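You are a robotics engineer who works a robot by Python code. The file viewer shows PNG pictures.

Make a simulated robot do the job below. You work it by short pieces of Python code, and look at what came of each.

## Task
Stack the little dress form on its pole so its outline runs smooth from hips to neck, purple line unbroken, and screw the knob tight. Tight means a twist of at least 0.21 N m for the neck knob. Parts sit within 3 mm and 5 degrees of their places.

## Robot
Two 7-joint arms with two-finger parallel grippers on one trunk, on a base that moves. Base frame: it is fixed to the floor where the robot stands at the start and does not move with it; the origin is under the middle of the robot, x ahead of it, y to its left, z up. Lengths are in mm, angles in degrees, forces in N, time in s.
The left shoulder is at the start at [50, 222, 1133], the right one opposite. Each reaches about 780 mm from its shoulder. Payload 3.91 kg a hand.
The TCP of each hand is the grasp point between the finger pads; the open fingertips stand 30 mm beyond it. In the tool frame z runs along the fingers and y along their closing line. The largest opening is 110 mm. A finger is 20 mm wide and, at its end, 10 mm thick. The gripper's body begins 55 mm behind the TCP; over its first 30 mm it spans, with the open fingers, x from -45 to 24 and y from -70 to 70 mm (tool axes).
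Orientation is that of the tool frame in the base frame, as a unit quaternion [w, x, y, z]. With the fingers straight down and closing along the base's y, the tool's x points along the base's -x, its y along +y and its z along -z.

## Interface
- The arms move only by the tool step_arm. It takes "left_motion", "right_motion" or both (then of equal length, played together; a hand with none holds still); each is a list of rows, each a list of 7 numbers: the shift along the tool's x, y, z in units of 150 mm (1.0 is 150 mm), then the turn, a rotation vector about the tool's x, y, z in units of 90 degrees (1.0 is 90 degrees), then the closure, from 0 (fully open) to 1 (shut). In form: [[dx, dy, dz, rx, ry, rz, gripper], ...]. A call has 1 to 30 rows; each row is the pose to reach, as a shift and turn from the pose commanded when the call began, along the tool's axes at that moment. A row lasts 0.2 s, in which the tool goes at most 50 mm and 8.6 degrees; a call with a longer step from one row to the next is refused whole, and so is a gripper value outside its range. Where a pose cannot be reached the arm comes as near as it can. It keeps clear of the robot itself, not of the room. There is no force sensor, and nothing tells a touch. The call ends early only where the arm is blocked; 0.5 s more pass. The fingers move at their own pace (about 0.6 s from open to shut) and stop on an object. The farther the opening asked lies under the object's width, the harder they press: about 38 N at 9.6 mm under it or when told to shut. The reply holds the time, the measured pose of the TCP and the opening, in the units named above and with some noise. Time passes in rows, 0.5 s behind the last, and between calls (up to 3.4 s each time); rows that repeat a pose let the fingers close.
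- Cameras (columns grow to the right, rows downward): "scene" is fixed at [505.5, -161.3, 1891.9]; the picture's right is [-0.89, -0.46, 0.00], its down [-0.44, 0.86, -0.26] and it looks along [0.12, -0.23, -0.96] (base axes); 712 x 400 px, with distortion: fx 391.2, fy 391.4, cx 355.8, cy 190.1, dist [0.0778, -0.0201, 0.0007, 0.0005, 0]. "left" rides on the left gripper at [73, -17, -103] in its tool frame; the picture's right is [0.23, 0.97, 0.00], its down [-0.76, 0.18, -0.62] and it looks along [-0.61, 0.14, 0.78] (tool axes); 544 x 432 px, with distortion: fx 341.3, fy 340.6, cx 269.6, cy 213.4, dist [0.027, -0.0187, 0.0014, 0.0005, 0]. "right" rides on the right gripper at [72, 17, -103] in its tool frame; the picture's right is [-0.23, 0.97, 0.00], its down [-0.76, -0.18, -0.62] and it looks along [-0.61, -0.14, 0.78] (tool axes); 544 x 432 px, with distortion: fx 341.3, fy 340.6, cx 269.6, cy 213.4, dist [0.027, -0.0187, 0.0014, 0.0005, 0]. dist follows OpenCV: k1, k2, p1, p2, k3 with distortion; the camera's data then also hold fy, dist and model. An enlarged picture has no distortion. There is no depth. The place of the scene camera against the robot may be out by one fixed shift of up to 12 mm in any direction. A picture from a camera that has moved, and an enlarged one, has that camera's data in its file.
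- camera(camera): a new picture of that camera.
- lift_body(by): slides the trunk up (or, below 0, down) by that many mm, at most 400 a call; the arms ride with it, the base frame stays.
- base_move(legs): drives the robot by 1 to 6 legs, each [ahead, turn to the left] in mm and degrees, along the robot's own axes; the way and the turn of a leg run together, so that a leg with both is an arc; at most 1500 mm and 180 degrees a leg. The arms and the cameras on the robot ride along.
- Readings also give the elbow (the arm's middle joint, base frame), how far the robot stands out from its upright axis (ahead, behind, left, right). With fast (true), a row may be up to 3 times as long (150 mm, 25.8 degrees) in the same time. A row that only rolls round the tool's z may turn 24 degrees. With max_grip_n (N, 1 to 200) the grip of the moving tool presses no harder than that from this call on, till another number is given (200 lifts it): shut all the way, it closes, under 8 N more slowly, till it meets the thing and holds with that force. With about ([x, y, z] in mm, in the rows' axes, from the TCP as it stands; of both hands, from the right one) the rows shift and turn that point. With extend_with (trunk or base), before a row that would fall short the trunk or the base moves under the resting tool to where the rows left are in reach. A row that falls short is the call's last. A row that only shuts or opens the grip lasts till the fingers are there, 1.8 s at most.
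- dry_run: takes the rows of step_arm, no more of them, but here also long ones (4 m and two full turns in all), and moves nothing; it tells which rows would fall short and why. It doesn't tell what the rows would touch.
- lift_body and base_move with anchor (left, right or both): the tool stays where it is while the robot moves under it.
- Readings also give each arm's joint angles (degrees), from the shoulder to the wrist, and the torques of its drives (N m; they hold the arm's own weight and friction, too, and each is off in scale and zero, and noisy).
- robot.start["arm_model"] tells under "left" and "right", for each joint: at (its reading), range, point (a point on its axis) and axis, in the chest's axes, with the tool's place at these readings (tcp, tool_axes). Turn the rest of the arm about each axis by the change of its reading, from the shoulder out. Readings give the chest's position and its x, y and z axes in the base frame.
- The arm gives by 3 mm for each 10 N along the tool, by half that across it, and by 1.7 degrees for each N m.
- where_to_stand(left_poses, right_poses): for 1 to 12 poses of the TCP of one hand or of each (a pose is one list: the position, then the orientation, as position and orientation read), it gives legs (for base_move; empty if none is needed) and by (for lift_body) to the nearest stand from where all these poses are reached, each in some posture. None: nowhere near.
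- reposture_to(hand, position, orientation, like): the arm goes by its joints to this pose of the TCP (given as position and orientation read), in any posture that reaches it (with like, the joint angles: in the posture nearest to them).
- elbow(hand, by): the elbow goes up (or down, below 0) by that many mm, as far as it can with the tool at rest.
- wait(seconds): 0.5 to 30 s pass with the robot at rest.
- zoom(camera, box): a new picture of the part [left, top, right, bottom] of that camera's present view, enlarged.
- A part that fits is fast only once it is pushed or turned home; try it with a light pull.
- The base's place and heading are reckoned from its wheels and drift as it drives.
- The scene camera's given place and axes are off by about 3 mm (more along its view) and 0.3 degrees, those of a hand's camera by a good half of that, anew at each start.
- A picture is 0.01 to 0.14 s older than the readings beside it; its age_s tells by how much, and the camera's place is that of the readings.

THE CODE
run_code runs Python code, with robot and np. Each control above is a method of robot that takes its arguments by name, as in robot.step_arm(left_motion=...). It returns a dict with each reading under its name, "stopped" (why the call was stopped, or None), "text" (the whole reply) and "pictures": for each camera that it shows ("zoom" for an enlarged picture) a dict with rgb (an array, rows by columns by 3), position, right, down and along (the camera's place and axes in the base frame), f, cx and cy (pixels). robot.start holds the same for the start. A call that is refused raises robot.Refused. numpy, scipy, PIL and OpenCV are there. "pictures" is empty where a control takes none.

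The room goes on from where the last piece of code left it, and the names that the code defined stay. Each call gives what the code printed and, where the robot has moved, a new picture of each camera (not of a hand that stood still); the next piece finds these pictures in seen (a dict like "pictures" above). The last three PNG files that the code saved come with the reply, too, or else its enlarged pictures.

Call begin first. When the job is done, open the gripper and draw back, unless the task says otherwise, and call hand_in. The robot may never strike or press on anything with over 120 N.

Request:
begin()

```text
The code runs in /workdir/runs/start0.
clock: 0.0
left_position: [403.8, -1.5, 1141.0]
left_orientation: [0.0, -0.001, 1.0, 0.0]
left_width: 110.0
left_joint angles: [123.4, 12.0, -95.5, 83.7, 122.2, -95.2, 71.7]
left_joint torques: [10.91, 1.93, 5.44, -2.74, 0.04, 0.03, 0.12]
left_elbow: [298.5, 264.2, 1294.8]
right_position: [265.1, -382.7, 1078.2]
right_orientation: [0.0, 0.0, 1.0, 0.0]
right_width: 109.9
right_joint angles: [46.4, 101.8, -20.7, 126.1, -67.2, 105.7, -147.4]
right_joint torques: [3.53, 6.25, 4.58, -2.26, 0.01, 0.01, 0.02]
right_elbow: [26.1, -515.1, 1182.6]
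trunk travel left (down, up): [-375.0, 107.0]
robot x, y, heading: [2.3, -1.0, 0.2]
stands out: [449.0, 293.0, 324.0, 583.0]
chest position: [-0.8, -1.5, 1132.8]
chest axes: [[1.0, 0.0, 0.0], [0.0, 1.0, 0.0], [0.0, 0.0, 1.0]]
at 0 s; pictures: scene, right, left
```

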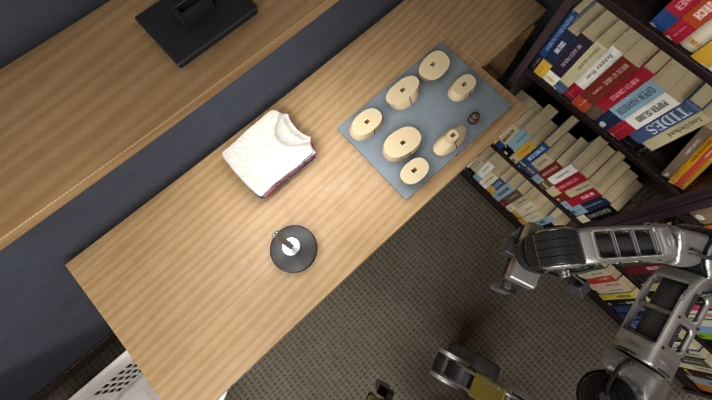

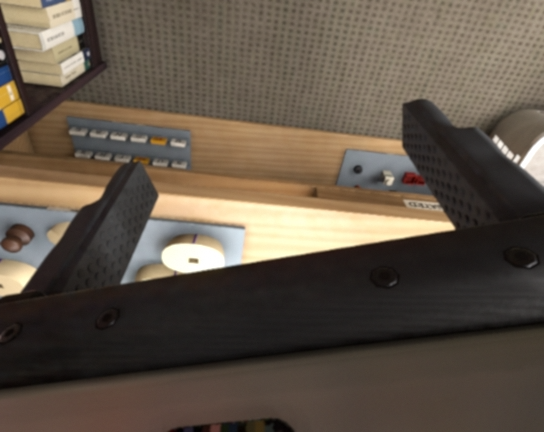

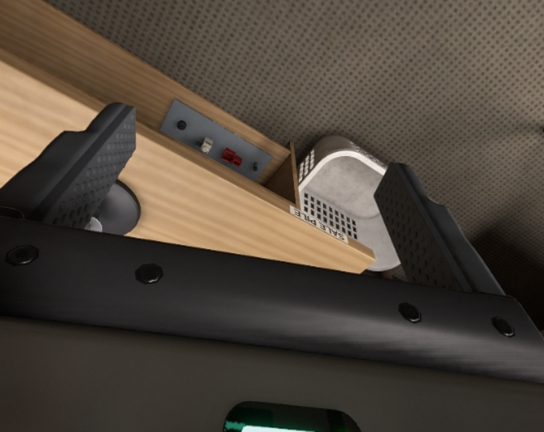

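```python
import json
print(robot.start.keys())
print(robot.start['text'])
print(json.dumps(robot.start['arm_model'],default=lambda o:o.tolist())[:3000])
for k,v in robot.start['pictures'].items():
    print(k,{a:b for a,b in v.items() if a!='rgb'})
z1=robot.zoom(camera='scene',box=[330,30,530,210])
z2=robot.zoom(camera='scene',box=[230,200,350,290])
print(z1['text'])
print({a:(b if a!='rgb' else b.shape) for a,b in z1['pictures']['zoom'].items()})
```

```text
dict_keys(['stopped', 'text', 'clock', 'left_position', 'left_orientation', 'left_width', 'left_joint angles', 'left_joint torques', 'left_elbow', 'right_position', 'right_orientation', 'right_width', 'right_joint angles', 'right_joint torques', 'right_elbow', 'trunk travel left (down, up)', 'robot x, y, heading', 'stands out', 'chest position', 'chest axes', 'pictures', 'arm_model'])
clock: 0.0
left_position: [403.8, -1.5, 1141.0]
left_orientation: [0.0, -0.001, 1.0, 0.0]
left_width: 110.0
left_joint angles: [123.4, 12.0, -95.5, 83.7, 122.2, -95.2, 71.7]
left_joint torques: [10.91, 1.93, 5.44, -2.74, 0.04, 0.03, 0.12]
left_elbow: [298.5, 264.2, 1294.8]
right_position: [265.1, -382.7, 1078.2]
right_orientation: [0.0, 0.0, 1.0, 0.0]
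right_width: 109.9
right_joint angles: [46.4, 101.8, -20.7, 126.1, -67.2, 105.7, -147.4]
right_joint torques: [3.53, 6.25, 4.58, -2.26, 0.01, 0.01, 0.02]
right_elbow: [26.1, -515.1, 1182.6]
trunk travel left (down, up): [-375.0, 107.0]
robot x, y, heading: [2.3, -1.0, 0.2]
stands out: [449.0, 293.0, 324.0, 583.0]
chest position: [-0.8, -1.5, 1132.8]
chest axes: [[1.0, 0.0, 0.0], [0.0, 1.0, 0.0], [0.0, 0.0, 1.0]]
{"left": {"at": [123.38, 11.95, -95.5, 83.66, 122.24, -95.25, 71.74], "range": [[-66.0, 170.0], [-23.0, 147.0], [-147.0, 147.0], [2.0, 144.0], [-164.0, 164.0], [-115.0, 115.0], [-172.0, 172.0]], "point": [[50.0, 157.8, 0.0], [50.0, 222.2, 0.0], [122.9, 240.7, 48.1], [297.6, 264.4, 160.8], [342.3, 183.6, 180.0], [403.7, -1.5, 198.1], [403.7, -1.6, 143.1]], "axis": [[0.0, -1.0, 0.0], [-0.5501, 0.0, 0.8351], [-0.817, -0.2071, -0.5382], [0.531, 0.0938, -0.8421], [-0.3137, 0.945, -0.0925], [-0.9491, -0.3151, -0.0001], [-0.0005, 0.001, 1.0]], "slides": [false, false, false, false, false, false, false], "tcp": [403.8, -1.7, 8.1], "tool_axes": [[-1.0, -0.0019, -0.0005], [-0.0019, 1.0, -0.001], [0.0005, -0.001, -1.0]]}, "right": {"at": [46.39, 101.83, -20.75, 126.1, -67.22, 105.72, -147.44], "range": [[-66.0, 170.0], [-23.0, 147.0], [-147.0, 147.0], [2.0, 144.0], [-164.0, 164.0], [-115.0, 115.0], [-172.0, 172.0]], "point": [[50.0, -157.8, 0.0], [50.0, -222.2, 0.0], [36.7, -309.6, 12.6], [23.8, -515.0, 50.8], [106.7, -483.9, 83.2], [265.6, -382.4, 136.2], [265.6, -382.4, 81.2]], "axis": [[0.0, -1.0, 0.0], [-0.6897, 0.0, -0.7241], [-0.1484, -0.9788, 0.1414], [-0.4184, 0.1917, 0.8878], [0.8114, 0.518, 0.2706], [-0.5382, 0.8428, 0.0005], [-0.0006, 0.0003, -1.0]], "slides": [false, false, false, false, false, false, false], "tcp": [265.5, -382.4, -53.8], "tool_axes": [[-1.0, -0.0001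, 0.0006], [-0.0001, 1.0, 0.0003], [-0.0006, 0.0003, -1.0]]}}
scene {'position': array([ 505.5, -161.3, 1891.9]), 'right': array([-0.8892, -0.4576,  0.    ]), 'down': array([-0.4414,  0.8578, -0.2632]), 'along': array([ 0.1204, -0.2341, -0.9647]), 'f': 391.2, 'cx': 355.8, 'cy': 190.1, 'fy': 391.4, 'dist': array([ 0.0778, -0.0201,  0.0007,  0.0005,  0.    ]), 'model': 'radial', 'age_s': 0.075}
right {'position': array([ 193. , -365.2, 1183.2]), 'right': array([ 0.2258,  0.9742, -0.    ]), 'down': array([ 0.7622, -0.1767,  0.6227]), 'along': array([ 0.6067, -0.1407, -0.7824]), 'f': 341.3, 'cx': 269.6, 'cy': 213.4, 'fy': 340.6, 'dist': array([ 0.027 , -0.0187,  0.0014,  0.0005,  0.    ]), 'model': 'radial', 'age_s': 0.079}
left {'position': array([ 331.9,  -17.9, 1244.6]), 'right': array([-0.2287,  0.9735, -0.0018]), 'down': array([0.7605, 0.1799, 0.624 ]), 'along': array([ 0.6078,  0.1414, -0.7814]), 'f': 341.3, 'cx': 269.6, 'cy': 213.4, 'fy': 340.6, 'dist': array([ 0.027 , -0.0187,  0.0014,  0.0005,  0.    ]), 'model': 'radial', 'age_s': 0.087}
2.23 times; it has an f, cx and cy of its own
{'position': array([ 505.5, -161.3, 1891.9]), 'right': array([-0.8892, -0.4576,  0.    ]), 'down': array([-0.4414,  0.8578, -0.2632]), 'along': array([ 0.1204, -0.2341, -0.9647]), 'f': 873.6, 'cx': 193.1, 'cy': 353.2, 'age_s': 0.075, 'rgb': (398, 712, 3)}
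at 0 s; pictures: 002_zoom.png, 003_zoom.png
```

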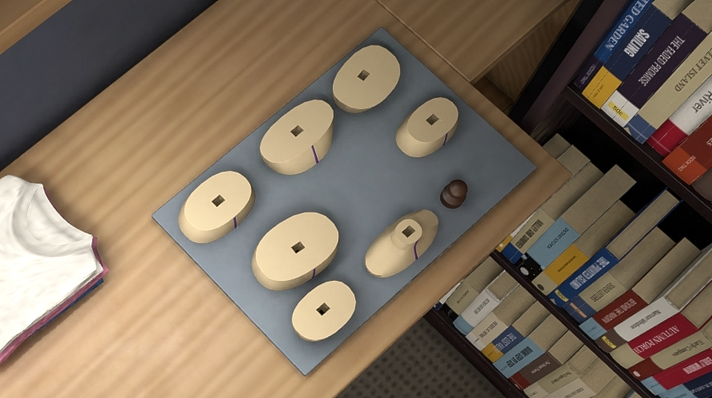

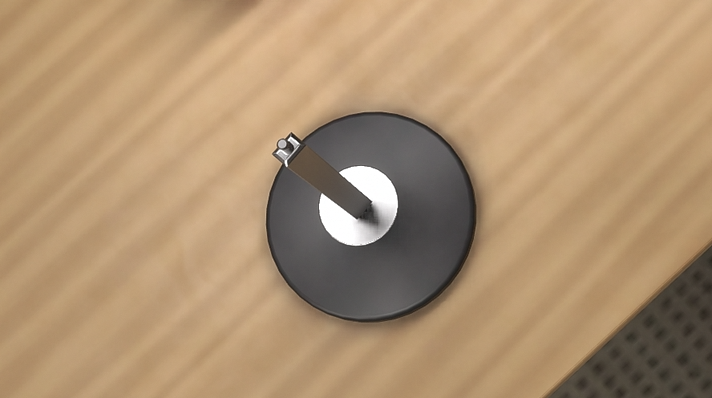

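```python
from PIL import Image
import cv2
def save(im,name):
    Image.fromarray(np.asarray(im)).save(name)
Z={}
for n,b in dict(a=[340,95,440,195],b=[380,40,490,125],c=[420,95,500,165]).items():
    z=robot.zoom(camera='scene',box=b); Z[n]=z['pictures']['zoom']; print(z['text'])
```

```text
3.99 times; it has an f, cx and cy of its own
4.73 times; it has an f, cx and cy of its own
5.71 times; it has an f, cx and cy of its own
at 0 s; pictures: 004_zoom.png, 005_zoom.png, 006_zoom.png
```

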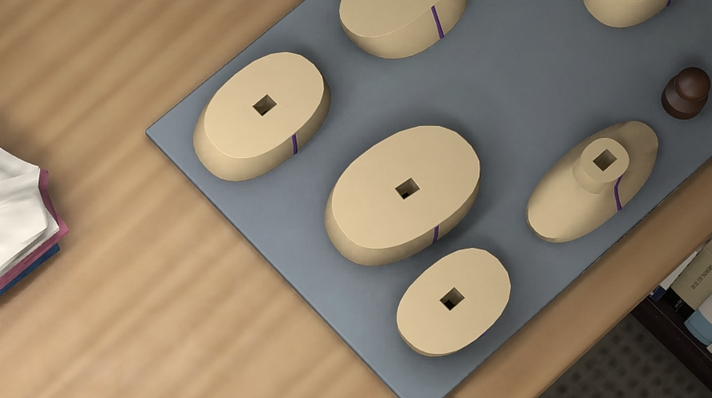

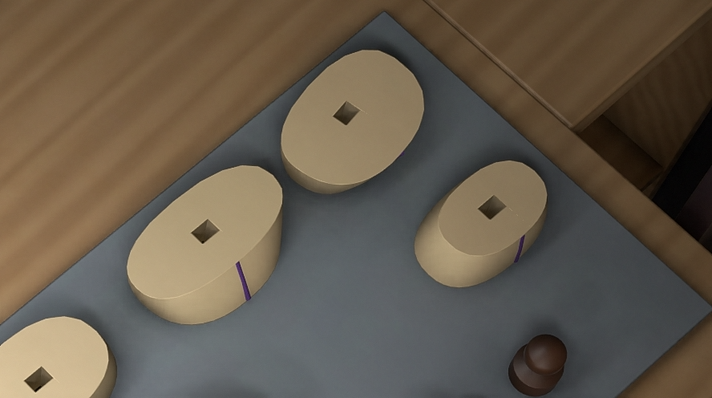

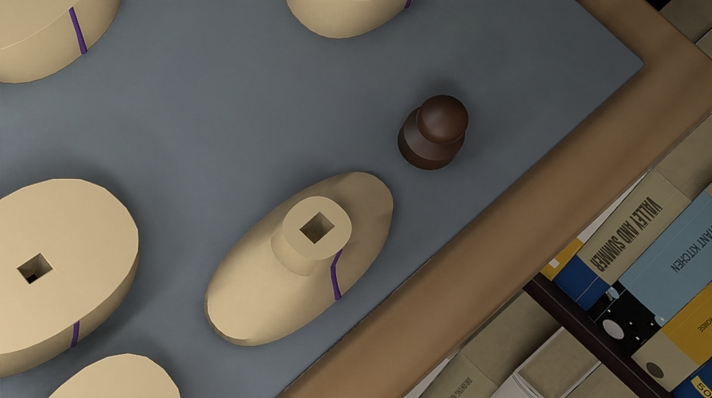

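```python
from scipy.spatial.transform import Rotation as Rot
np.set_printoptions(precision=2,suppress=True,linewidth=160)
def ray(p,uv):
    uv=np.atleast_2d(np.array(uv,float))
    f=p['f'];fy=p.get('fy',f)
    if 'dist' in p and p['dist'] is not None:
        K=np.array([[f,0,p['cx']],[0,fy,p['cy']],[0,0,1]])
        n=cv2.undistortPoints(uv.reshape(-1,1,2),K,np.array(p['dist'],float)).reshape(-1,2)
    else:
        n=np.c_[(uv[:,0]-p['cx'])/f,(uv[:,1]-p['cy'])/fy]
    d=n[:,:1]*p['right']+n[:,1:]*p['down']+p['along']
    return d/np.linalg.norm(d,axis=1,keepdims=True)
def onz(p,uv,z):
    d=ray(p,uv);o=np.array(p['position'])
    r=o+d*((z-o[2])/d[:,2])[:,None]
    return r[0] if np.ndim(uv)==1 else r
def proj(p,P):
    P=np.atleast_2d(np.array(P,float))-p['position']
    x=P@p['right'];y=P@p['down'];z=P@p['along']
    x=x/z;y=y/z
    if 'dist' in p and p['dist'] is not None:
        k1,k2,p1,p2,k3=p['dist'];r2=x*x+y*y
        s=1+k1*r2+k2*r2*r2+k3*r2**3
        x,y=x*s+2*p1*x*y+p2*(r2+2*x*x),y*s+p1*(r2+2*y*y)+2*p2*x*y
    return np.c_[x*p['f']+p['cx'],y*p.get('fy',p['f'])+p['cy']]
def tri(obs):
    A=np.zeros((3,3));b=np.zeros(3);L=[]
    for p,uv in obs:
        d=ray(p,uv)[0];o=np.array(p['position']);M=np.eye(3)-np.outer(d,d);A+=M;b+=M@o;L.append((M,o))
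    X=np.linalg.solve(A,b)
    return X,[round(float(np.linalg.norm(M@(X-o))),2) for M,o in L]
S0=robot.start['pictures']
print(tri([(S0['scene'],(406,199)),(S0['right'],(244,227))]))
print(tri([(S0['scene'],(414,170)),(S0['right'],(193,260))]))
for z in (800,850):
  print(z)
  for uv in [(293,248),(366,124),(402,93),(434,65),(462,88),(402,143),(414,170),(451,138),(474,118),(65,265),(215,399),(527,108),(406,199),(338,128),(441,42),(522,103)]:
    print(uv,onz(S0['scene'],uv,z))
```

```text
(array([ 501.48, -471.24,  805.39]), [3.92, 3.92])
(array([ 516.87, -548.51,  840.4 ]), [4.5, 4.5])
800
(293, 248) [ 720.51 -198.84  800.  ]
(366, 124) [ 709.18 -624.7   800.  ]
(402, 93) [ 657.1 -767.5  800. ]
(434, 65) [ 609.82 -899.77  800.  ]
(462, 88) [ 500.07 -865.82  800.  ]
(402, 143) [ 585.82 -618.9   800.  ]
(414, 170) [ 518.14 -558.5   800.  ]
(451, 138) [ 462.92 -699.53  800.  ]
(474, 118) [ 427.91 -789.89  800.  ]
(65, 265) [1235.28  110.7   800.  ]
(215, 399) [706.62 206.98 800.  ]
(527, 108) [ 300.31 -890.64  800.  ]
(406, 199) [ 501.51 -468.69  800.  ]
(338, 128) [ 778.43 -574.37  800.  ]
(441, 42) [ 624.28 -983.99  800.  ]
(522, 103) [ 319.56 -899.54  800.  ]
850
(293, 248) [ 710.66 -197.12  850.  ]
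(366, 124) [ 699.85 -603.48  850.  ]
(402, 93) [ 650.16 -739.75  850.  ]
(434, 65) [ 605.04 -865.95  850.  ]
(462, 88) [ 500.32 -833.56  850.  ]
(402, 143) [ 582.14 -597.94  850.  ]
(414, 170) [ 517.56 -540.31  850.  ]
(451, 138) [ 464.87 -674.89  850.  ]
(474, 118) [ 431.46 -761.1   850.  ]
(65, 265) [1201.86   98.25  850.  ]
(215, 399) [697.41 190.11 850.  ]
(527, 108) [ 309.7  -857.25  850.  ]
(406, 199) [ 501.69 -454.62  850.  ]
(338, 128) [ 765.93 -555.45  850.  ]
(441, 42) [ 618.84 -946.31  850.  ]
(522, 103) [ 328.07 -865.73  850.  ]
at 0 s; pictures: none, as the robot has not moved
```

```python
sc=S0['scene']
print('shelf corner',tri([(sc,(463,172)),(S0['right'],(106,66))]))
for uv in [(463,172),(520,228),(590,295),(620,325)]:
    print(uv,onz(sc,uv,0))
print(onz(S0['right'],(106,66),0), onz(S0['right'],(0,148),0))
z=robot.zoom(camera='scene',box=[255,220,325,280]);Z['pole']=z['pictures']['zoom']
z=robot.zoom(camera='scene',box=[412,0,712,400]);Z['shelf']=z['pictures']['zoom']
z=robot.zoom(camera='left',box=[40,150,200,280]);Z['lp']=z['pictures']['zoom']
```

```text
shelf corner (array([ 337.04, -824.08,  287.69]), [7.51, 7.51])
(463, 172) [ 303.99 -952.16    0.  ]
(520, 228) [ -48.27 -814.38    0.  ]
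(590, 295) [-431.1  -668.62    0.  ]
(620, 325) [-582.55 -605.84    0.  ]
[ 385.43 -960.84    0.  ] [  565.6  -1507.51     0.  ]
at 0 s; pictures: 007_zoom.png, 008_zoom.png, 009_zoom.png
```

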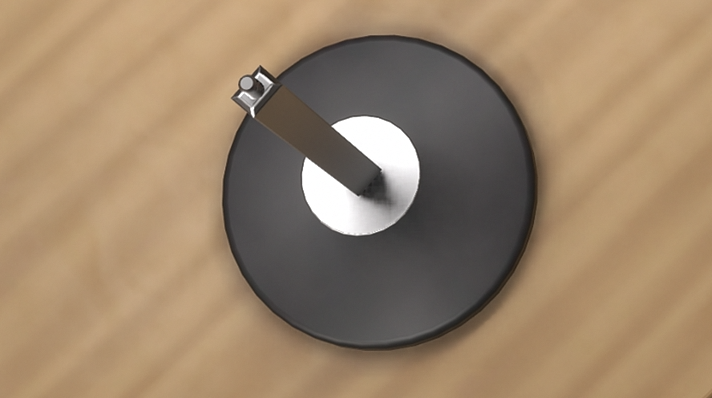

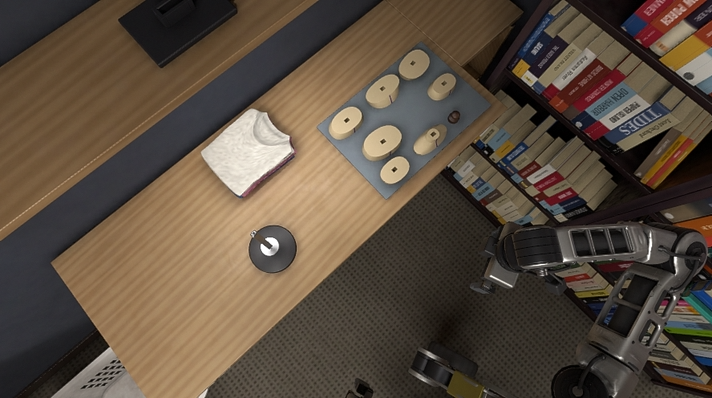

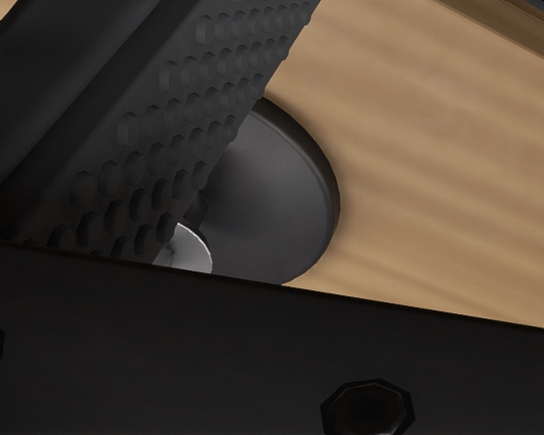

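```python
import time
TH=np.radians(-21.0)
N=np.array([np.cos(TH),np.sin(TH),0]);T=np.array([-np.sin(TH),np.cos(TH),0]);UP=np.array([0,0,1.])
def tf(P): 
    P=np.array(P,float); return np.stack([P@N,P@T,P[...,2]],-1)
def bf(f,l,z): return f*N+l*T+z*UP
p=Z['pole']
c=onz(p,(380,191),808);print('base',c,tf(c), np.linalg.norm(onz(p,(223,195),808)-onz(p,(537,188),808)))
for z in range(820,1200,20):
    print(z,'collar',onz(p,(361,175),z)[:2],'tip',onz(p,(247,83),z)[:2],'sq',onz(p,(255,92),z)[:2])
def Rtool(zdir,xhint):
    z=np.array(zdir,float);z/=np.linalg.norm(z);x=np.array(xhint,float);x=x-z*(x@z);x/=np.linalg.norm(x)
    return np.c_[x,np.cross(z,x),z]
def quat(R):
    q=Rot.from_matrix(R).as_quat();return [float(q[3]),float(q[0]),float(q[1]),float(q[2])]
def q2R(q): return Rot.from_quat([q[1],q[2],q[3],q[0]]).as_matrix()
def pose(P,R): return [float(v) for v in P]+quat(R)
def Rside(h,tilt): # h horizontal dir, tilt from vertical, camera on top
    t=np.radians(tilt);h=np.array(h,float)
    return Rtool(h*np.sin(t)-UP*np.cos(t),h*np.cos(t)+UP*np.sin(t))
tray=[(890,-319),(895,-471),(885,-590),(775,-600),(774,-359),(688,-327),(689,-480),(690,-560)]
for name,R in dict(vert=Rside(-T,0),vert2=Rside(T,0),s=Rside(-T,55)).items():
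    for h in ('left','right'):
        try:
            r=robot.where_to_stand(**{h+'_poses':[pose(bf(f,l,830),R) for f,l in tray]});print(name,h,r['text'])
        except Exception as e: print(name,h,e)
```

```text
base [ 716.15 -197.72  808.  ] [739.44  72.06 808.  ] 130.09792372364592
820 collar [ 723.99 -199.44] tip [ 784.89 -210.89] sq [ 780.04 -209.16]
840 collar [ 719.92 -198.73] tip [ 779.68 -209.96] sq [ 774.92 -208.27]
860 collar [ 715.84 -198.02] tip [ 774.47 -209.04] sq [ 769.8  -207.37]
880 collar [ 711.76 -197.3 ] tip [ 769.25 -208.11] sq [ 764.68 -206.48]
900 collar [ 707.68 -196.59] tip [ 764.04 -207.18] sq [ 759.55 -205.59]
920 collar [ 703.61 -195.88] tip [ 758.83 -206.26] sq [ 754.43 -204.69]
940 collar [ 699.53 -195.17] tip [ 753.61 -205.33] sq [ 749.31 -203.8 ]
960 collar [ 695.45 -194.46] tip [ 748.4  -204.41] sq [ 744.19 -202.91]
980 collar [ 691.38 -193.75] tip [ 743.19 -203.48] sq [ 739.06 -202.02]
1000 collar [ 687.3  -193.03] tip [ 737.97 -202.56] sq [ 733.94 -201.12]
1020 collar [ 683.22 -192.32] tip [ 732.76 -201.63] sq [ 728.82 -200.23]
1040 collar [ 679.15 -191.61] tip [ 727.55 -200.71] sq [ 723.7  -199.34]
1060 collar [ 675.07 -190.9 ] tip [ 722.34 -199.78] sq [ 718.57 -198.44]
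1080 collar [ 670.99 -190.19] tip [ 717.12 -198.86] sq [ 713.45 -197.55]
1100 collar [ 666.92 -189.48] tip [ 711.91 -197.93] sq [ 708.33 -196.66]
1120 collar [ 662.84 -188.77] tip [ 706.7  -197.01] sq [ 703.21 -195.76]
1140 collar [ 658.76 -188.05] tip [ 701.48 -196.08] sq [ 698.08 -194.87]
1160 collar [ 654.69 -187.34] tip [ 696.27 -195.16] sq [ 692.96 -193.98]
1180 collar [ 650.61 -186.63] tip [ 691.06 -194.23] sq [ 687.84 -193.09]
vert left legs: [[0.0, -63.4], [503.1, 0.0], [0.0, 3.4]]
by: 0.0
vert right legs: [[0.0, -59.0], [437.3, 0.0], [0.0, 59.0]]
by: 0.0
vert2 left legs: [[0.0, -63.4], [503.1, 0.0], [0.0, 3.4]]
by: 0.0
vert2 right legs: [[0.0, -59.0], [437.3, 0.0], [0.0, 59.0]]
by: 0.0
s left legs: [[0.0, -66.8], [571.2, 0.0], [0.0, 36.8]]
by: -100.0
s right legs: [[0.0, -36.9], [375.0, 0.0], [0.0, 36.9]]
by: 0.0
at 0 s; pictures: scene
```

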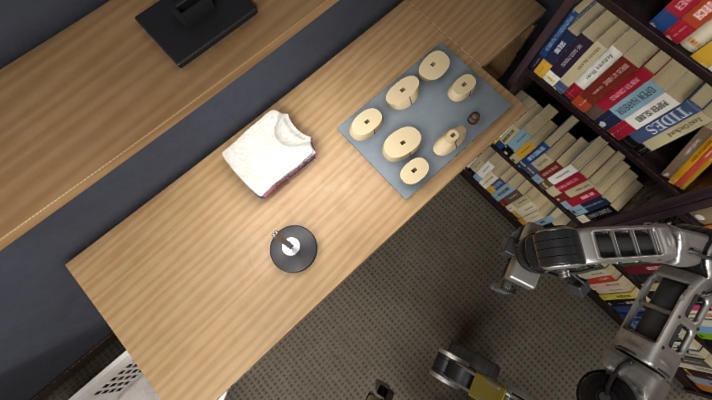

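```python
from scipy.optimize import least_squares
AM=robot.start['arm_model']
def rodr(a,t):
    K=np.array([[0,-a[2],a[1]],[a[2],0,-a[0]],[-a[1],a[0],0]]);return np.eye(3)+np.sin(t)*K+(1-np.cos(t))*K@K
MD={h:dict(at=np.array(AM[h]['at']),rng=np.array(AM[h]['range']),pt=np.array(AM[h]['point']),ax=np.array([np.array(a)/np.linalg.norm(a) for a in AM[h]['axis']]),tcp=np.array(AM[h]['tcp']),R=Rot.from_matrix(np.array(AM[h]['tool_axes']).T).as_matrix()) for h in('left','right')}
def fk(h,q,full=False):
    m=MD[h];R=np.eye(3);t=np.zeros(3);pts=[];axs=[]
    for i in range(7):
        pts.append(R@m['pt'][i]+t);axs.append(R@m['ax'][i])
        Ri=rodr(m['ax'][i],np.radians(q[i]-m['at'][i]));t=t+R@(m['pt'][i]-Ri@m['pt'][i]);R=R@Ri
    P=R@m['tcp']+t;Rt=R@m['R']
    return (P,Rt,np.array(pts),np.array(axs)) if full else (P,Rt)
def ik(h,P,R,q0,iters=80,center=0.0):
    m=MD[h];q=np.array(q0,float);lo=m['rng'][:,0]+2;hi=m['rng'][:,1]-2;mid=(lo+hi)/2;half=(hi-lo)/2
    for it in range(iters):
        p,r,pts,axs=fk(h,q,True)
        e=np.r_[P-p,200*Rot.from_matrix(R@r.T).as_rotvec()]
        J=np.r_[np.cross(axs,p-pts).T,200*axs.T]
        if np.linalg.norm(e)<0.05 and (center==0 or it>iters-15):break
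        Jp=J.T@np.linalg.inv(J@J.T+100*np.eye(6))
        dq=Jp@e
        if center and it<iters-15:
            u=(q-mid)/half;dq=dq+(np.eye(7)-np.linalg.pinv(J)@J)@(-center*u**5)
        dq=np.degrees(dq);dq*=min(1,20/max(1e-9,np.abs(dq).max()))
        q=np.clip(q+dq,lo,hi)
    return q,np.linalg.norm(e)
rng=np.random.default_rng(0)
def margin(h,q):
    m=MD[h];return float(np.min(np.minimum(q-m['rng'][:,0],m['rng'][:,1]-q)))
def iks(h,P,R,n=8):
    m=MD[h];out=[]
    for k in range(n):
        q0=rng.uniform(m['rng'][:,0]*0.7,m['rng'][:,1]*0.7)
        q,e=ik(h,P,R,q0,70,0.3)
        if e<1: out.append((margin(h,q),q))
    out.sort(key=lambda a:-a[0]);return out
def chestT(f,l,head,z=1133):
    return bf(f,l,z),rodr(UP,np.radians(head))
def toC(C,P,R): return C[1].T@(P-C[0]),C[1].T@R
t0=time.time()
for st in [(250,-100,-21),(280,-200,-21),(280,-250,-10)]:
  C=chestT(*st);print('stand',st)
  for name,h,P,R in [('pole lo R+T','right',bf(739,72,880),Rside(T,60)),('pole hi R+T','right',bf(739,72,1120),Rside(T,60)),('pole lo L-T','left',bf(739,72,880),Rside(-T,60)),('pole hi L-T','left',bf(739,72,1120),Rside(-T,60)),
     ('far vert','right',bf(885,-590,825),Rside(-N*0+T,0)),('far side-T','right',bf(885,-590,825),Rside(-T,55)),('near side-T','right',bf(688,-327,825),Rside(-T,55)),('near side+T','right',bf(688,-327,825),Rside(T,55)),('knob top','left',bf(739,72,1100),Rside(T,0)),('knob top','right',bf(739,72,1100),Rside(T,0))]:
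    s=iks(h,*toC(C,P,R),6)
    print(' ',name,h,(round(s[0][0]),s[0][1].round(),tf(C[0]+C[1]@fk(h,s[0][1],True)[2][3]).round()) if s else None)
print(time.time()-t0)
```

```text
stand (250, -100, -21)
  pole lo R+T right (28, array([ 72.,   5., -93.,  63., -52.,  33., -63.]), array([ 583., -327., 1040.]))
  pole hi R+T right (30, array([103.,   7., -93.,  70., -41.,  42., -43.]), array([ 591., -340., 1198.]))
  pole lo L-T left (53, array([ 60.,  51., -74.,  78., -45.,  62., -87.]), array([ 477.,  342., 1036.]))
  pole hi L-T left (39, array([ 85.,  54., -66.,  84., -44.,  76., -58.]), array([ 491.,  351., 1123.]))
  far vert right None
  far side-T right None
  near side-T right (9, array([  87.,   15., -126.,   84.,   74., -106.,  -16.]), array([ 591., -382., 1105.]))
  near side+T right (44, array([ 32.,  54., -43.,  83., -64.,  71., -86.]), array([ 412., -554.,  982.]))
  knob top left (22, array([ 122.,   32., -109.,   82.,  -64.,   93.,  136.]), array([ 526.,  265., 1265.]))
  knob top right None
stand (280, -200, -21)
  pole lo R+T right (10, array([ 73., -13., -97.,  50., -51.,  29., -60.]), array([ 602., -337., 1045.]))
  pole hi R+T right (13, array([ 96., -10., -81.,  58., -63.,  45., -30.]), array([ 618., -350., 1165.]))
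  pole lo L-T left (42, array([ 54.,  62., -68.,  75., -41.,  73., -96.]), array([ 462.,  275., 1047.]))
  pole hi L-T left (29, array([ 88.,  66., -72.,  82., -36.,  86., -68.]), array([ 466.,  287., 1135.]))
  far vert right None
  far side-T right None
  near side-T right None
  near side+T right (46, array([ 22.,  42., -32.,  98.,  96., -69., 112.]), array([ 430., -612.,  925.]))
  knob top left (14, array([ 118.,   50., -100.,   90.,  108., -101.,  -50.]), array([ 512.,  239., 1227.]))
  knob top right None
stand (280, -250, -10)
  pole lo R+T right (16, array([ 64.,  -7., -80.,  53., -83.,  32., -42.]), array([ 622., -354., 1010.]))
  pole hi R+T right (19, array([ 94.,  -4., -79.,  61., -75.,  44., -20.]), array([ 653., -362., 1158.]))
  pole lo L-T left (28, array([  64.,   42.,  -71.,   52.,  -46.,   87., -101.]), array([ 459.,  201., 1036.]))
  pole hi L-T left (20, array([ 96.,  48., -84.,  60., -31.,  95., -80.]), array([ 456.,  222., 1159.]))
  far vert right (38, array([ 75.,  50., -89.,  52., -91.,  77., -77.]), array([ 608., -634., 1082.]))
  far side-T right (16, array([ 69.,  31., -92.,  48.,  38., -99., -56.]), array([ 641., -547., 1039.]))
  near side-T right (7, array([  87.,    3., -127.,   81.,   92., -108.,   -1.]), array([ 663., -402., 1106.]))
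  near side+T right (36, array([ 11.,  51., -29., 108., -85.,  56., -61.]), array([ 468., -669.,  945.]))
  knob top left (18, array([ 119.,   37., -107.,   75.,  -68.,   97.,  116.]), array([ 474.,  179., 1248.]))
  knob top right None
8.96406626701355
at 0 s; pictures: none, as the robot has not moved
```

```python
ST=dict(robot.start)
GR={'left':0.0,'right':0.0}
def upd(r):
    for k,v in r.items():
        if k not in('pictures','text'): ST[k]=v
    if r.get('stopped'): print('STOPPED:',r['stopped'])
    return r
def cur(h): return np.array(ST[h+'_position'],float),q2R(ST[h+'_orientation'])
def rows_to(P0,R0,way,g,step=35,astep=7):
    rows=[];Pa,Ra=P0,R0
    for P,R in way:
        rv=Rot.from_matrix(Ra.T@R).as_rotvec()
        n=max(1,int(np.ceil(max(np.linalg.norm(P-Pa)/step,np.degrees(np.linalg.norm(rv))/astep))))
        for i in range(1,n+1):
            Pi=Pa+(P-Pa)*i/n;Ri=Ra@Rot.from_rotvec(rv*i/n).as_matrix();rows.append((Pi,Ri))
        Pa,Ra=P,R
    return rows
def mkrows(P0,R0,poses,g):
    return [[*map(float,R0.T@(P-P0)/150),*map(float,Rot.from_matrix(R0.T@R).as_rotvec()/(np.pi/2)),float(g)] for P,R in poses]
def show(h):
    P,R=cur(h);print(h,'tf',tf(P).round(1),'z_t',tf(R[:,2]).round(3),'y_t',tf(R[:,1]).round(3),'w',ST[h+'_width'],'elbow',tf(ST[h+'_elbow']).round(),'q',ST[h+'_joint angles'])
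def move(h,P=None,R=None,g=None,step=35,astep=7,via=(),dry=False,quiet=False,**kw):
    P0,R0=cur(h);P=P0 if P is None else np.array(P,float);R=R0 if R is None else R
    if g is None:g=GR[h]
    poses=rows_to(P0,R0,list(via)+[(P,R)],g,step,astep)
    if dry:
        if len(poses)>30: poses=[poses[int(i)] for i in np.linspace(0,len(poses)-1,30)]
        r=robot.dry_run(**{h+'_motion':mkrows(P0,R0,poses,g)});print(r['text']);return r
    GR[h]=g
    while poses:
        ch,poses=poses[:24],poses[24:]
        r=upd(robot.step_arm(**{h+'_motion':mkrows(P0,R0,ch,g)},**kw))
        P0,R0=cur(h)
        if r.get('stopped'):print(r['text']);break
    e=np.linalg.norm(P0-P);ea=np.degrees(Rot.from_matrix(R0.T@R).magnitude())
    if not quiet: show(h)
    if e>3 or ea>1.5: print('  OFF by',round(e,1),round(ea,1))
    return r
def rel(h,d=(0,0,0),rv=(0,0,0),g=None,n=None,step=20,hold=0,quiet=False,**kw):
    # shift d and turn rv (deg) in base axes from the commanded pose
    P0,R0=cur(h);d=np.array(d,float);rv=np.radians(np.array(rv,float))
    if g is None:g=GR[h]
    GR[h]=g
    if n is None:n=max(1,int(np.ceil(max(np.linalg.norm(d)/step,np.degrees(np.linalg.norm(rv))/6))))
    rows=[[*map(float,R0.T@d*i/n/150),*map(float,R0.T@rv*i/n/(np.pi/2)),float(g)] for i in range(1,n+1)]
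    rows+=[rows[-1]]*hold
    r=upd(robot.step_arm(**{h+'_motion':rows},**kw))
    if not quiet: show(h)
    return r
def grip(h,w,**kw): return rel(h,g=float(np.clip(1-w/110,0,1)),**kw)
r=move('right',[330,-220,1100],dry=True)
r=move('right',[330,-220,1100]);print(r['text'])
```

```text
every row is in reach
right tf [ 387.   -86.8 1100.3] z_t [-0. -0. -1.] y_t [-0.36  0.93  0.  ] w 109.9 elbow [ 274. -348. 1338.] q [-17.6, 135.0, 37.2, 121.5, -47.4, 77.9, -131.4]
clock: 2.3
left_position: [403.7, -1.8, 1141.1]
left_orientation: [0.0, -0.001, 1.0, 0.001]
left_width: 110.0
left_joint angles: [123.4, 12.0, -95.7, 83.9, 122.3, -95.0, 71.8]
left_joint torques: [10.75, 2.77, 5.79, -3.04, 0.05, 0.08, 0.09]
left_elbow: [298.8, 263.2, 1293.9]
right_position: [330.2, -219.7, 1100.3]
right_orientation: [-0.001, 0.0, 1.0, 0.0]
right_width: 109.9
right_joint angles: [-17.6, 135.0, 37.2, 121.5, -47.4, 77.9, -131.4]
right_joint torques: [7.68, 3.55, 3.4, -3.51, -0.1, -0.07, -0.07]
right_elbow: [131.1, -423.5, 1337.9]
right joints allow a turn about the tool's z of: [310.0, -50.0]
trunk travel left (down, up): [-375.0, 107.0]
robot x, y, heading: [2.3, -1.0, 0.2]
stands out: [449.0, 293.0, 324.0, 497.0]
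chest position: [0.2, -0.2, 1133.8]
chest axes: [[1.0, 0.0, 0.0001], [0.0, 1.0, 0.0001], [-0.0001, -0.0001, 1.0]]
at 2 s; pictures: scene, right
```

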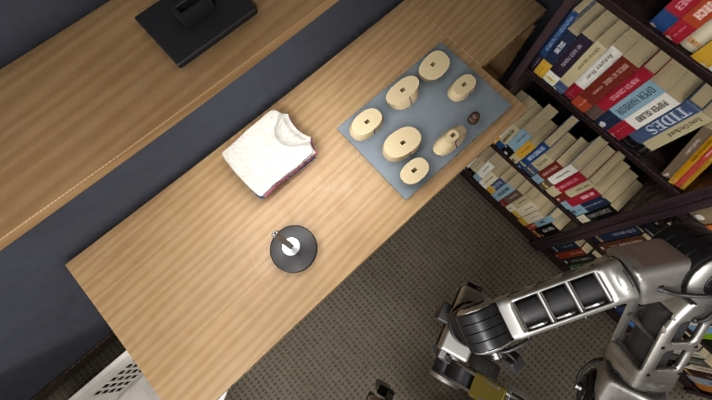

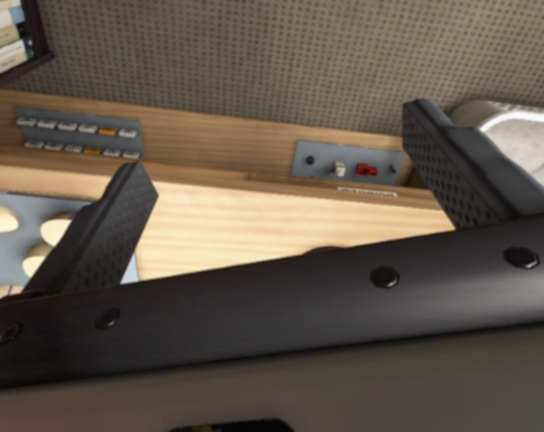

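```python
def chest():
    return np.array(ST['chest position'],float),np.array(ST['chest axes'],float).T
def sols(h,P,R,n=16,center=0.0):
    C=chest();Pc,Rc=toC(C,np.array(P,float),R);m=MD[h];out=[]
    for k in range(n):
        q,e=ik(h,Pc,Rc,rng.uniform(m['rng'][:,0]*0.8,m['rng'][:,1]*0.8),70,center)
        if e<1: out.append((margin(h,q),q,C[0]+C[1]@fk(h,q,True)[2][3]))
    out.sort(key=lambda a:-a[0]);return out
def psols(s,k=8):
    for m,q,e in s[:k]: print('  m',round(m),q.round(),'elbow tf',tf(e).round())
P,R=cur('right')
R2=Rot.from_rotvec([0,np.radians(35),0]).as_matrix()@R
print(R2)
r=move('right',[330,-220,1030],R2,dry=True)
psols(sols('right',[330,-220,1030],R2))
```

```text
[[-0.82  0.   -0.58]
 [ 0.    1.    0.  ]
 [ 0.58  0.   -0.82]]
every row is in reach
  m 3 [ 101.   50.  -95.  104.  128. -112.   60.] elbow tf [ 392. -320. 1172.]
  m 2 [  99.   50.  -92.  104.  -53.  113. -119.] elbow tf [ 393. -320. 1165.]
  m 2 [  99.   50.  -92.  104.  -53.  113. -119.] elbow tf [ 393. -320. 1165.]
  m 2 [  99.   50.  -92.  104.  -53.  113. -119.] elbow tf [ 393. -320. 1165.]
  m 2 [  99.   50.  -92.  104.  127. -113.   61.] elbow tf [ 393. -320. 1165.]
  m 2 [  99.   50.  -92.  104.  -53.  113. -119.] elbow tf [ 393. -320. 1165.]
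  m 2 [  99.   50.  -92.  104.  127. -113.   61.] elbow tf [ 393. -320. 1165.]
at 2 s; pictures: scene
```

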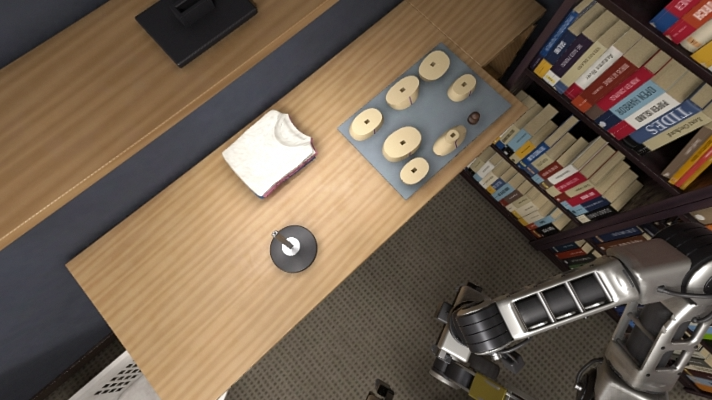

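```python
r=move('right',[330,-220,1030],R2);print(ST['stands out'])
```

```text
right tf [ 386.4  -88.4 1029.5] z_t [-0.54 -0.21 -0.82] y_t [-0.36  0.93 -0.  ] w 109.9 elbow [ 364. -291. 1281.] q [-48.4, 139.9, 43.9, 104.0, -37.8, 94.8, -137.7]
[497.0, 293.0, 324.0, 478.0]
at 4 s; pictures: scene, right
```

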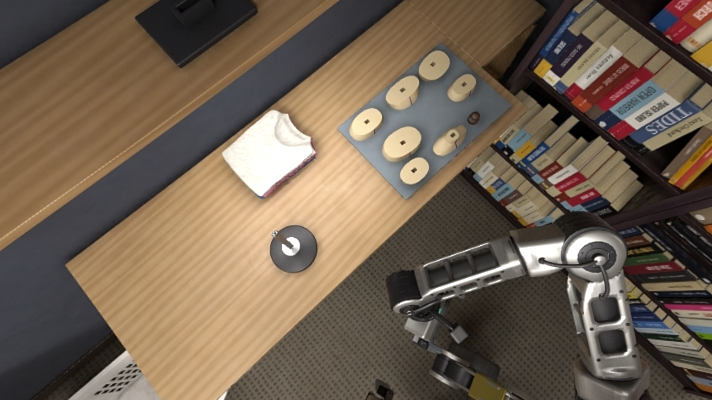

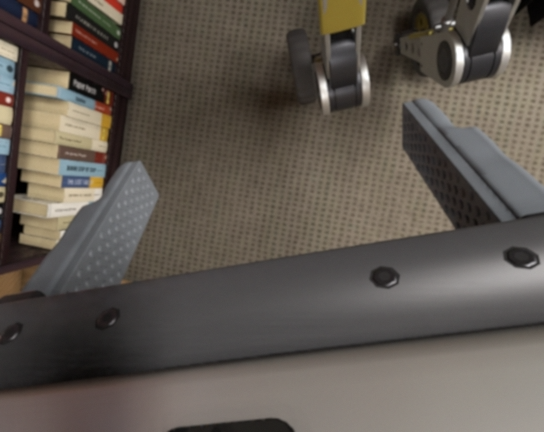

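```python
print(tri([(seen['scene'],(433,362)),(seen['right'],(345,111))]))
print(tri([(seen['scene'],(449,368)),(seen['right'],(343,92))]))
print('wheel',onz(seen['right'],(306,101),100),onz(seen['right'],(296,30),100))
print('shelf',tf(onz(seen['right'],[(140,10),(130,90),(120,165)],0)))
# lower shelf front edge in first pictures
for z in (100,200,300,400):
    print(z,tf(onz(S0['right'],[(70,103),(250,122),(400,138)],z)).round(),tf(onz(S0['left'],[(90,30),(200,90),(285,143)],z)).round())
print('top edge',tf(onz(S0['right'],[(100,187),(250,203),(440,222)],800)).round(),tf(onz(S0['left'],[(20,65),(200,162),(370,255)],800)).round())
print(tri([(S0['right'],(358,170)),(S0['left'],(181,125))]))
```

```text
(array([137.18, -90.06, 226.55]), [6.38, 6.38])
(array([ 117.11, -104.35,  365.28]), [12.08, 12.08])
wheel [  63.92 -184.16  100.  ] [-145.63 -176.44  100.  ]
shelf [[-116.15 -774.64    0.  ]
 [ 154.32 -772.13    0.  ]
 [ 419.79 -771.66    0.  ]]
100 [[ 804. -849.  100.]
 [ 787. -272.  100.]
 [ 774.  245.  100.]] [[ 794. -225.  100.]
 [ 769.  128.  100.]
 [ 766.  474.  100.]]
200 [[ 758. -796.  200.]
 [ 743. -272.  200.]
 [ 731.  197.  200.]] [[ 752. -196.  200.]
 [ 729.  125.  200.]
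 [ 727.  442.  200.]]
300 [[ 713. -743.  300.]
 [ 699. -272.  300.]
 [ 689.  150.  300.]] [[ 710. -167.  300.]
 [ 690.  123.  300.]
 [ 688.  409.  300.]]
400 [[ 667. -689.  400.]
 [ 655. -272.  400.]
 [ 646.  102.  400.]] [[ 669. -139.  400.]
 [ 650.  121.  400.]
 [ 648.  377.  400.]]
top edge [[ 599. -462.  800.]
 [ 598. -259.  800.]
 [ 595.   18.  800.]] [[589. -85. 800.]
 [588. 161. 800.]
 [587. 509. 800.]]
(array([ 884.48, -202.92,  135.19]), [0.54, 0.54])
at 4 s; pictures: none, as the robot has not moved
```

```python
def hd(a): a=np.radians(a);return N*np.cos(a)+T*np.sin(a)
def Rdown(xdir): return Rtool(-UP,xdir)
for st in [(320,-200,-21,1133),(330,-250,-21,1133),(330,-220,-15,1133)]:
  C=chestT(*st);print('stand',st)
  for name,h,P,R in [('pole lo L-T','left',bf(739,72,880),Rside(-T,60)),('pole hi L-T','left',bf(739,72,1120),Rside(-T,60)),
     ('far vert','right',bf(885,-590,825),Rdown(T)),('far vert hi','right',bf(885,-590,920),Rdown(T)),('near vert','right',bf(688,-327,825),Rdown(T)),
     ('stage R','right',bf(700,-170,825),Rdown(hd(135))),('stage L','left',bf(700,-170,825),Rside(hd(-45),60)),('knob top','left',bf(739,72,1100),Rside(T,0))]:
    s=iks(h,*toC(C,P,R),6)
    print(' ',name,h,(round(s[0][0]),s[0][1].round(),tf(C[0]+C[1]@fk(h,s[0][1],True)[2][3]).round()) if s else None)
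```

```text
stand (320, -200, -21, 1133)
  pole lo L-T left (32, array([ 22.,  56., -22.,  86., 118., -83.,  96.]), array([452., 264., 979.]))
  pole hi L-T left (31, array([ 84.,  74., -67.,  92., -35.,  84., -66.]), array([ 471.,  303., 1130.]))
  far vert right (18, array([ 60.,   3.,  42.,  46., -35., -97.,  59.]), array([ 634., -449.,  996.]))
  far vert hi right (29, array([ 90.,  44., -96.,  53., -87.,  86., -81.]), array([ 598., -614., 1131.]))
  near vert right (12, array([ 53.,  38., -71., 114.,  62., -97., 160.]), array([ 571., -590.,  990.]))
  stage R right (32, array([  81.,    9., -102.,   93., -100.,   77.,  -49.]), array([ 663., -448., 1082.]))
  stage L left (17, array([-16.,  -6., -13., 124.,  27., -61., 139.]), array([309., -12., 843.]))
  knob top left (13, array([ 120.,   56.,  -99.,  101.,  110., -102.,  -45.]), array([ 529.,  258., 1222.]))
stand (330, -250, -21, 1133)
  pole lo L-T left (40, array([  48.,   72.,  -66.,   80.,  -37.,   75., -102.]), array([ 466.,  250., 1067.]))
  pole hi L-T left (23, array([ 81.,  77., -63.,  87., -34.,  92., -70.]), array([ 465.,  258., 1128.]))
  far vert right (32, array([ 69.,  40., -74.,  58.,  76., -83., 106.]), array([ 605., -651., 1053.]))
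  far vert hi right (30, array([ 90.,  44., -96.,  64., -87.,  85., -71.]), array([ 607., -665., 1132.]))
  near vert right (32, array([  80.,   30., -102.,  112., -105.,   78.,   -5.]), array([ 642., -604., 1081.]))
  stage R right (24, array([ 72.,   1., -93.,  86.,  72., -86., 131.]), array([ 663., -455., 1040.]))
  stage L left (17, array([  44.,   57.,  -90.,  127.,  -10.,  -33., -112.]), array([ 504.,  211., 1004.]))
  knob top left (10, array([ 121.,   63., -100.,  101.,  107., -105.,  -51.]), array([ 511.,  229., 1208.]))
stand (330, -220, -15, 1133)
  pole lo L-T left (39, array([ 48.,  60., -59.,  80., -47.,  76., -94.]), array([ 458.,  268., 1031.]))
  pole hi L-T left (29, array([ 90.,  66., -75.,  87., -34.,  86., -70.]), array([ 465.,  284., 1139.]))
  far vert right (39, array([ 75.,  54., -88.,  63., -93.,  76., -75.]), array([ 610., -645., 1083.]))
  far vert hi right (27, array([ 86.,  57., -87.,  68.,  88., -88., 107.]), array([ 604., -656., 1120.]))
  near vert right (24, array([  75.,   44.,  -98.,  120., -109.,   80.,   -6.]), array([ 640., -606., 1072.]))
  stage R right (35, array([  81.,   12., -103.,   98., -101.,   77.,  -42.]), array([ 697., -450., 1084.]))
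  stage L left (22, array([  54.,   44.,  -98.,  122.,   -7.,  -36., -112.]), array([516., 217., 995.]))
  knob top left (11, array([-40., 136.,  51.,  97., 123., -87., -56.]), array([ 490.,  218., 1296.]))
at 4 s; pictures: none, as the robot has not moved
```

```python
X=np.array([1.,0,0]);Y=np.array([0,1.,0])
print('R');psols(sols('right',[470,-190,1020],Rside(X,55),24),14)
print('L');psols(sols('left',[430,200,1200],Rside(X,65),24),14)
```

```text
R
  m 10 [  45.   44.  -41.  134.   25.  -94. -125.] elbow tf [ 354. -316.  988.]
  m 10 [-54. 131.  49. 134.  38. -64. -78.] elbow tf [ 366. -330. 1243.]
  m 10 [  57.   52.  -54.  134.   29.  -89. -115.] elbow tf [ 366. -337. 1034.]
  m 10 [  84.   58.  -84.  134. -146.   80.   79.] elbow tf [ 376. -353. 1116.]
  m 9 [  47.   46.  -43.  134. -155.   93.   57.] elbow tf [ 357. -321.  996.]
  m 5 [  25.    6.  -11.  134.    0. -104. -167.] elbow tf [ 272. -166.  874.]
  m 3 [  25.    5.  -10.  134.   -1. -104. -169.] elbow tf [ 269. -160.  873.]
  m 2 [ 23. -21.   2. 134. -17. -99. 164.] elbow tf [208. -46. 885.]
  m 2 [  23.  -15.   -1.  134.  -14. -101.  170.] elbow tf [221. -70. 877.]
  m 2 [-38. 145.  30. 134.  36. -53. -60.] elbow tf [ 342. -282. 1318.]
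  m 2 [ 23. -21.   2. 134. -17. -99. 164.] elbow tf [208. -46. 885.]
  m 2 [-38. 145.  30. 134.  36. -53. -60.] elbow tf [ 342. -282. 1318.]
  m 2 [  25.    4.  -10.  134.   -2. -104. -170.] elbow tf [ 266. -155.  872.]
  m 2 [-38. 145.  30. 134.  36. -53. -60.] elbow tf [ 342. -282. 1318.]
L
  m 8 [ 143.   60. -110.  136.   64.  -74.  -99.] elbow tf [ -24.  493. 1262.]
  m 8 [-17. 127.  48. 136.  66. -63. -93.] elbow tf [ -51.  463. 1310.]
  m 8 [-14. 129.  45. 136.  67. -60. -92.] elbow tf [ -56.  455. 1320.]
  m 8 [-10. 131.  40. 136.  67. -57. -90.] elbow tf [ -62.  444. 1332.]
  m 8 [  83.   51.  -43.  136.   51. -104. -118.] elbow tf [  74.  503. 1124.]
  m 8 [  81.   49.  -40.  136.   49. -106. -120.] elbow tf [  82.  499. 1115.]
  m 8 [ 160.   54. -129.  136. -114.   64.   86.] elbow tf [ -48.  468. 1304.]
  m 8 [  80.   48.  -39.  136. -131.  107.   60.] elbow tf [  85.  497. 1111.]
  m 8 [ 101.   58.  -63.  136. -123.   94.   70.] elbow tf [  35.  512. 1174.]
  m 8 [ -10.  132.   39.  136. -113.   56.   90.] elbow tf [ -63.  442. 1335.]
  m 4 [   0.  143.   26.  136. -112.   43.   97.] elbow tf [ -80.  390. 1377.]
  m 3 [ 167.   51. -137.  136. -113.   59.   89.] elbow tf [ -58.  452. 1324.]
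  m 2 [  2. 145.  25. 136.  67. -41. -82.] elbow tf [ -81.  381. 1382.]
  m 2 [  2. 145.  25. 136.  67. -41. -82.] elbow tf [ -81.  381. 1382.]
at 4 s; pictures: none, as the robot has not moved
```

```python
def repost(h,P,R,like=None):
    kw={} if like is None else dict(like=[float(v) for v in like])
    r=upd(robot.reposture_to(hand=h,position=[float(v) for v in P],orientation=quat(R),**kw));show(h);return r
r=move('left',[360,160,1200])
r=repost('right',[510,-190,1030],Rside(X,55),[35,20,-22,125,12,-100,-150]);print(r['text'])
```

```text
left tf [ 277.   279.8 1200.7] z_t [ 0.  0. -1.] y_t [-0.36  0.93 -0.  ] w 110.0 elbow [  75.  455. 1290.] q [130.7, 40.5, -91.1, 100.2, 126.1, -108.1, 65.5]
right tf [ 544.2    4.7 1030.1] z_t [ 0.76  0.29 -0.58] y_t [ 0.36 -0.93  0.  ] w 109.9 elbow [ 384. -339. 1104.] q [78.6, 54.1, -76.0, 124.9, 35.7, -78.2, -108.3]
clock: 10.2
left_position: [360.4, 161.4, 1200.2]
left_orientation: [0.0, -0.001, 1.0, 0.001]
left_width: 110.0
left_joint angles: [131.2, 40.5, -92.3, 100.5, 126.3, -107.4, 65.2]
left_joint torques: [8.8, -1.02, 5.53, -3.11, 0.05, -0.06, 0.06]
left_elbow: [231.6, 396.8, 1292.2]
right_position: [509.7, -190.6, 1030.1]
right_orientation: [0.0, 0.888, 0.001, 0.459]
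right_width: 109.9
right_joint angles: [78.6, 54.1, -76.0, 124.9, 35.7, -78.2, -108.3]
right_joint torques: [11.24, 0.53, 5.95, 0.37, -0.64, 0.2, -0.05]
right_elbow: [237.3, -453.7, 1103.8]
trunk travel left (down, up): [-375.0, 107.0]
robot x, y, heading: [2.3, -1.0, 0.2]
stands out: [540.0, 293.0, 462.0, 516.0]
chest position: [-0.3, -0.6, 1135.8]
chest axes: [[1.0, 0.0, -0.0001], [0.0, 1.0, 0.0], [0.0001, 0.0, 1.0]]
at 10 s; pictures: scene, right, left
```

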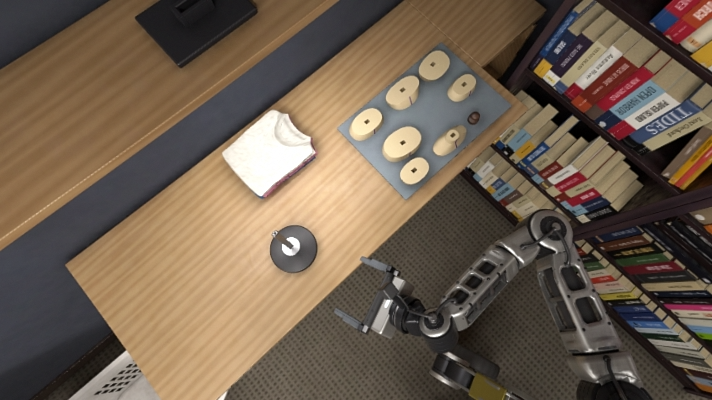

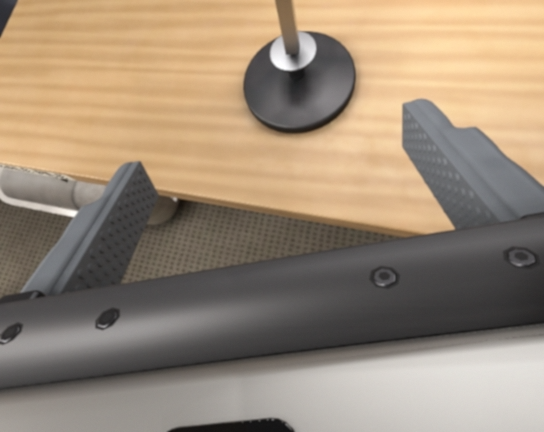

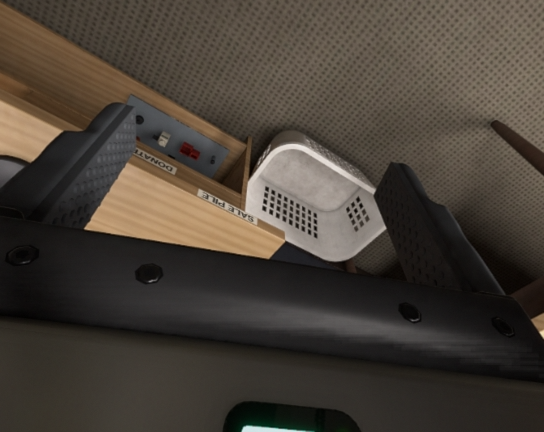

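```python
r=upd(robot.elbow(hand='right',by=-200));print(r['text'])
```

```text
clock: 12.3
left_position: [360.3, 161.4, 1200.7]
left_orientation: [0.0, -0.001, 1.0, 0.0]
left_width: 110.0
left_joint angles: [131.4, 40.3, -92.2, 100.0, 126.5, -107.7, 65.1]
left_joint torques: [9.12, -1.63, 5.38, -2.88, 0.04, 0.05, 0.09]
left_elbow: [226.1, 400.0, 1288.9]
right_position: [510.2, -190.5, 1030.2]
right_orientation: [-0.001, 0.888, 0.0, 0.46]
right_width: 109.9
right_joint angles: [34.0, 16.3, -16.6, 124.8, 8.9, -99.8, -157.0]
right_joint torques: [11.07, 1.4, 1.85, 3.08, -0.39, 0.71, 0.02]
right_elbow: [223.9, -301.5, 905.7]
trunk travel left (down, up): [-375.0, 107.0]
robot x, y, heading: [2.3, -1.0, 0.2]
stands out: [541.0, 293.0, 461.0, 361.0]
chest position: [-0.3, 0.1, 1132.0]
chest axes: [[1.0, 0.0, 0.0], [0.0, 1.0, 0.0001], [0.0, -0.0001, 1.0]]
at 12 s; pictures: scene
```

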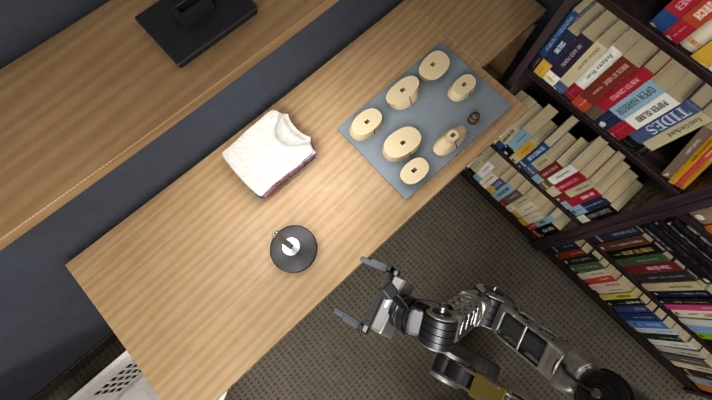

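```python
r=upd(robot.base_move(legs=[[0,-53],[290,0]]));print(r['text'])
```

```text
clock: 16.9
left_position: [511.9, -425.7, 1200.8]
left_orientation: [0.0, 0.451, 0.892, 0.0]
left_width: 110.0
left_joint angles: [131.4, 40.3, -92.1, 100.1, 126.5, -107.7, 65.2]
left_joint torques: [8.86, -0.89, 5.4, -3.19, 0.0, 0.04, 0.1]
left_elbow: [627.0, -181.6, 1292.4]
right_position: [317.9, -756.3, 1028.8]
right_orientation: [0.208, 0.79, -0.401, 0.414]
right_width: 109.9
right_joint angles: [34.0, 16.5, -16.8, 124.9, 8.8, -99.6, -156.6]
right_joint torques: [10.07, 1.04, 2.14, 2.86, -0.33, 0.81, 0.0]
right_elbow: [59.9, -591.5, 906.0]
trunk travel left (down, up): [-375.0, 108.0]
robot x, y, heading: [171.7, -231.7, -54.0]
stands out: [541.0, 293.0, 461.0, 362.0]
chest position: [169.3, -230.8, 1133.1]
chest axes: [[0.5901, -0.8073, -0.0003], [0.8073, 0.5901, 0.0], [0.0002, -0.0003, 1.0]]
at 17 s; pictures: scene, right, left
```

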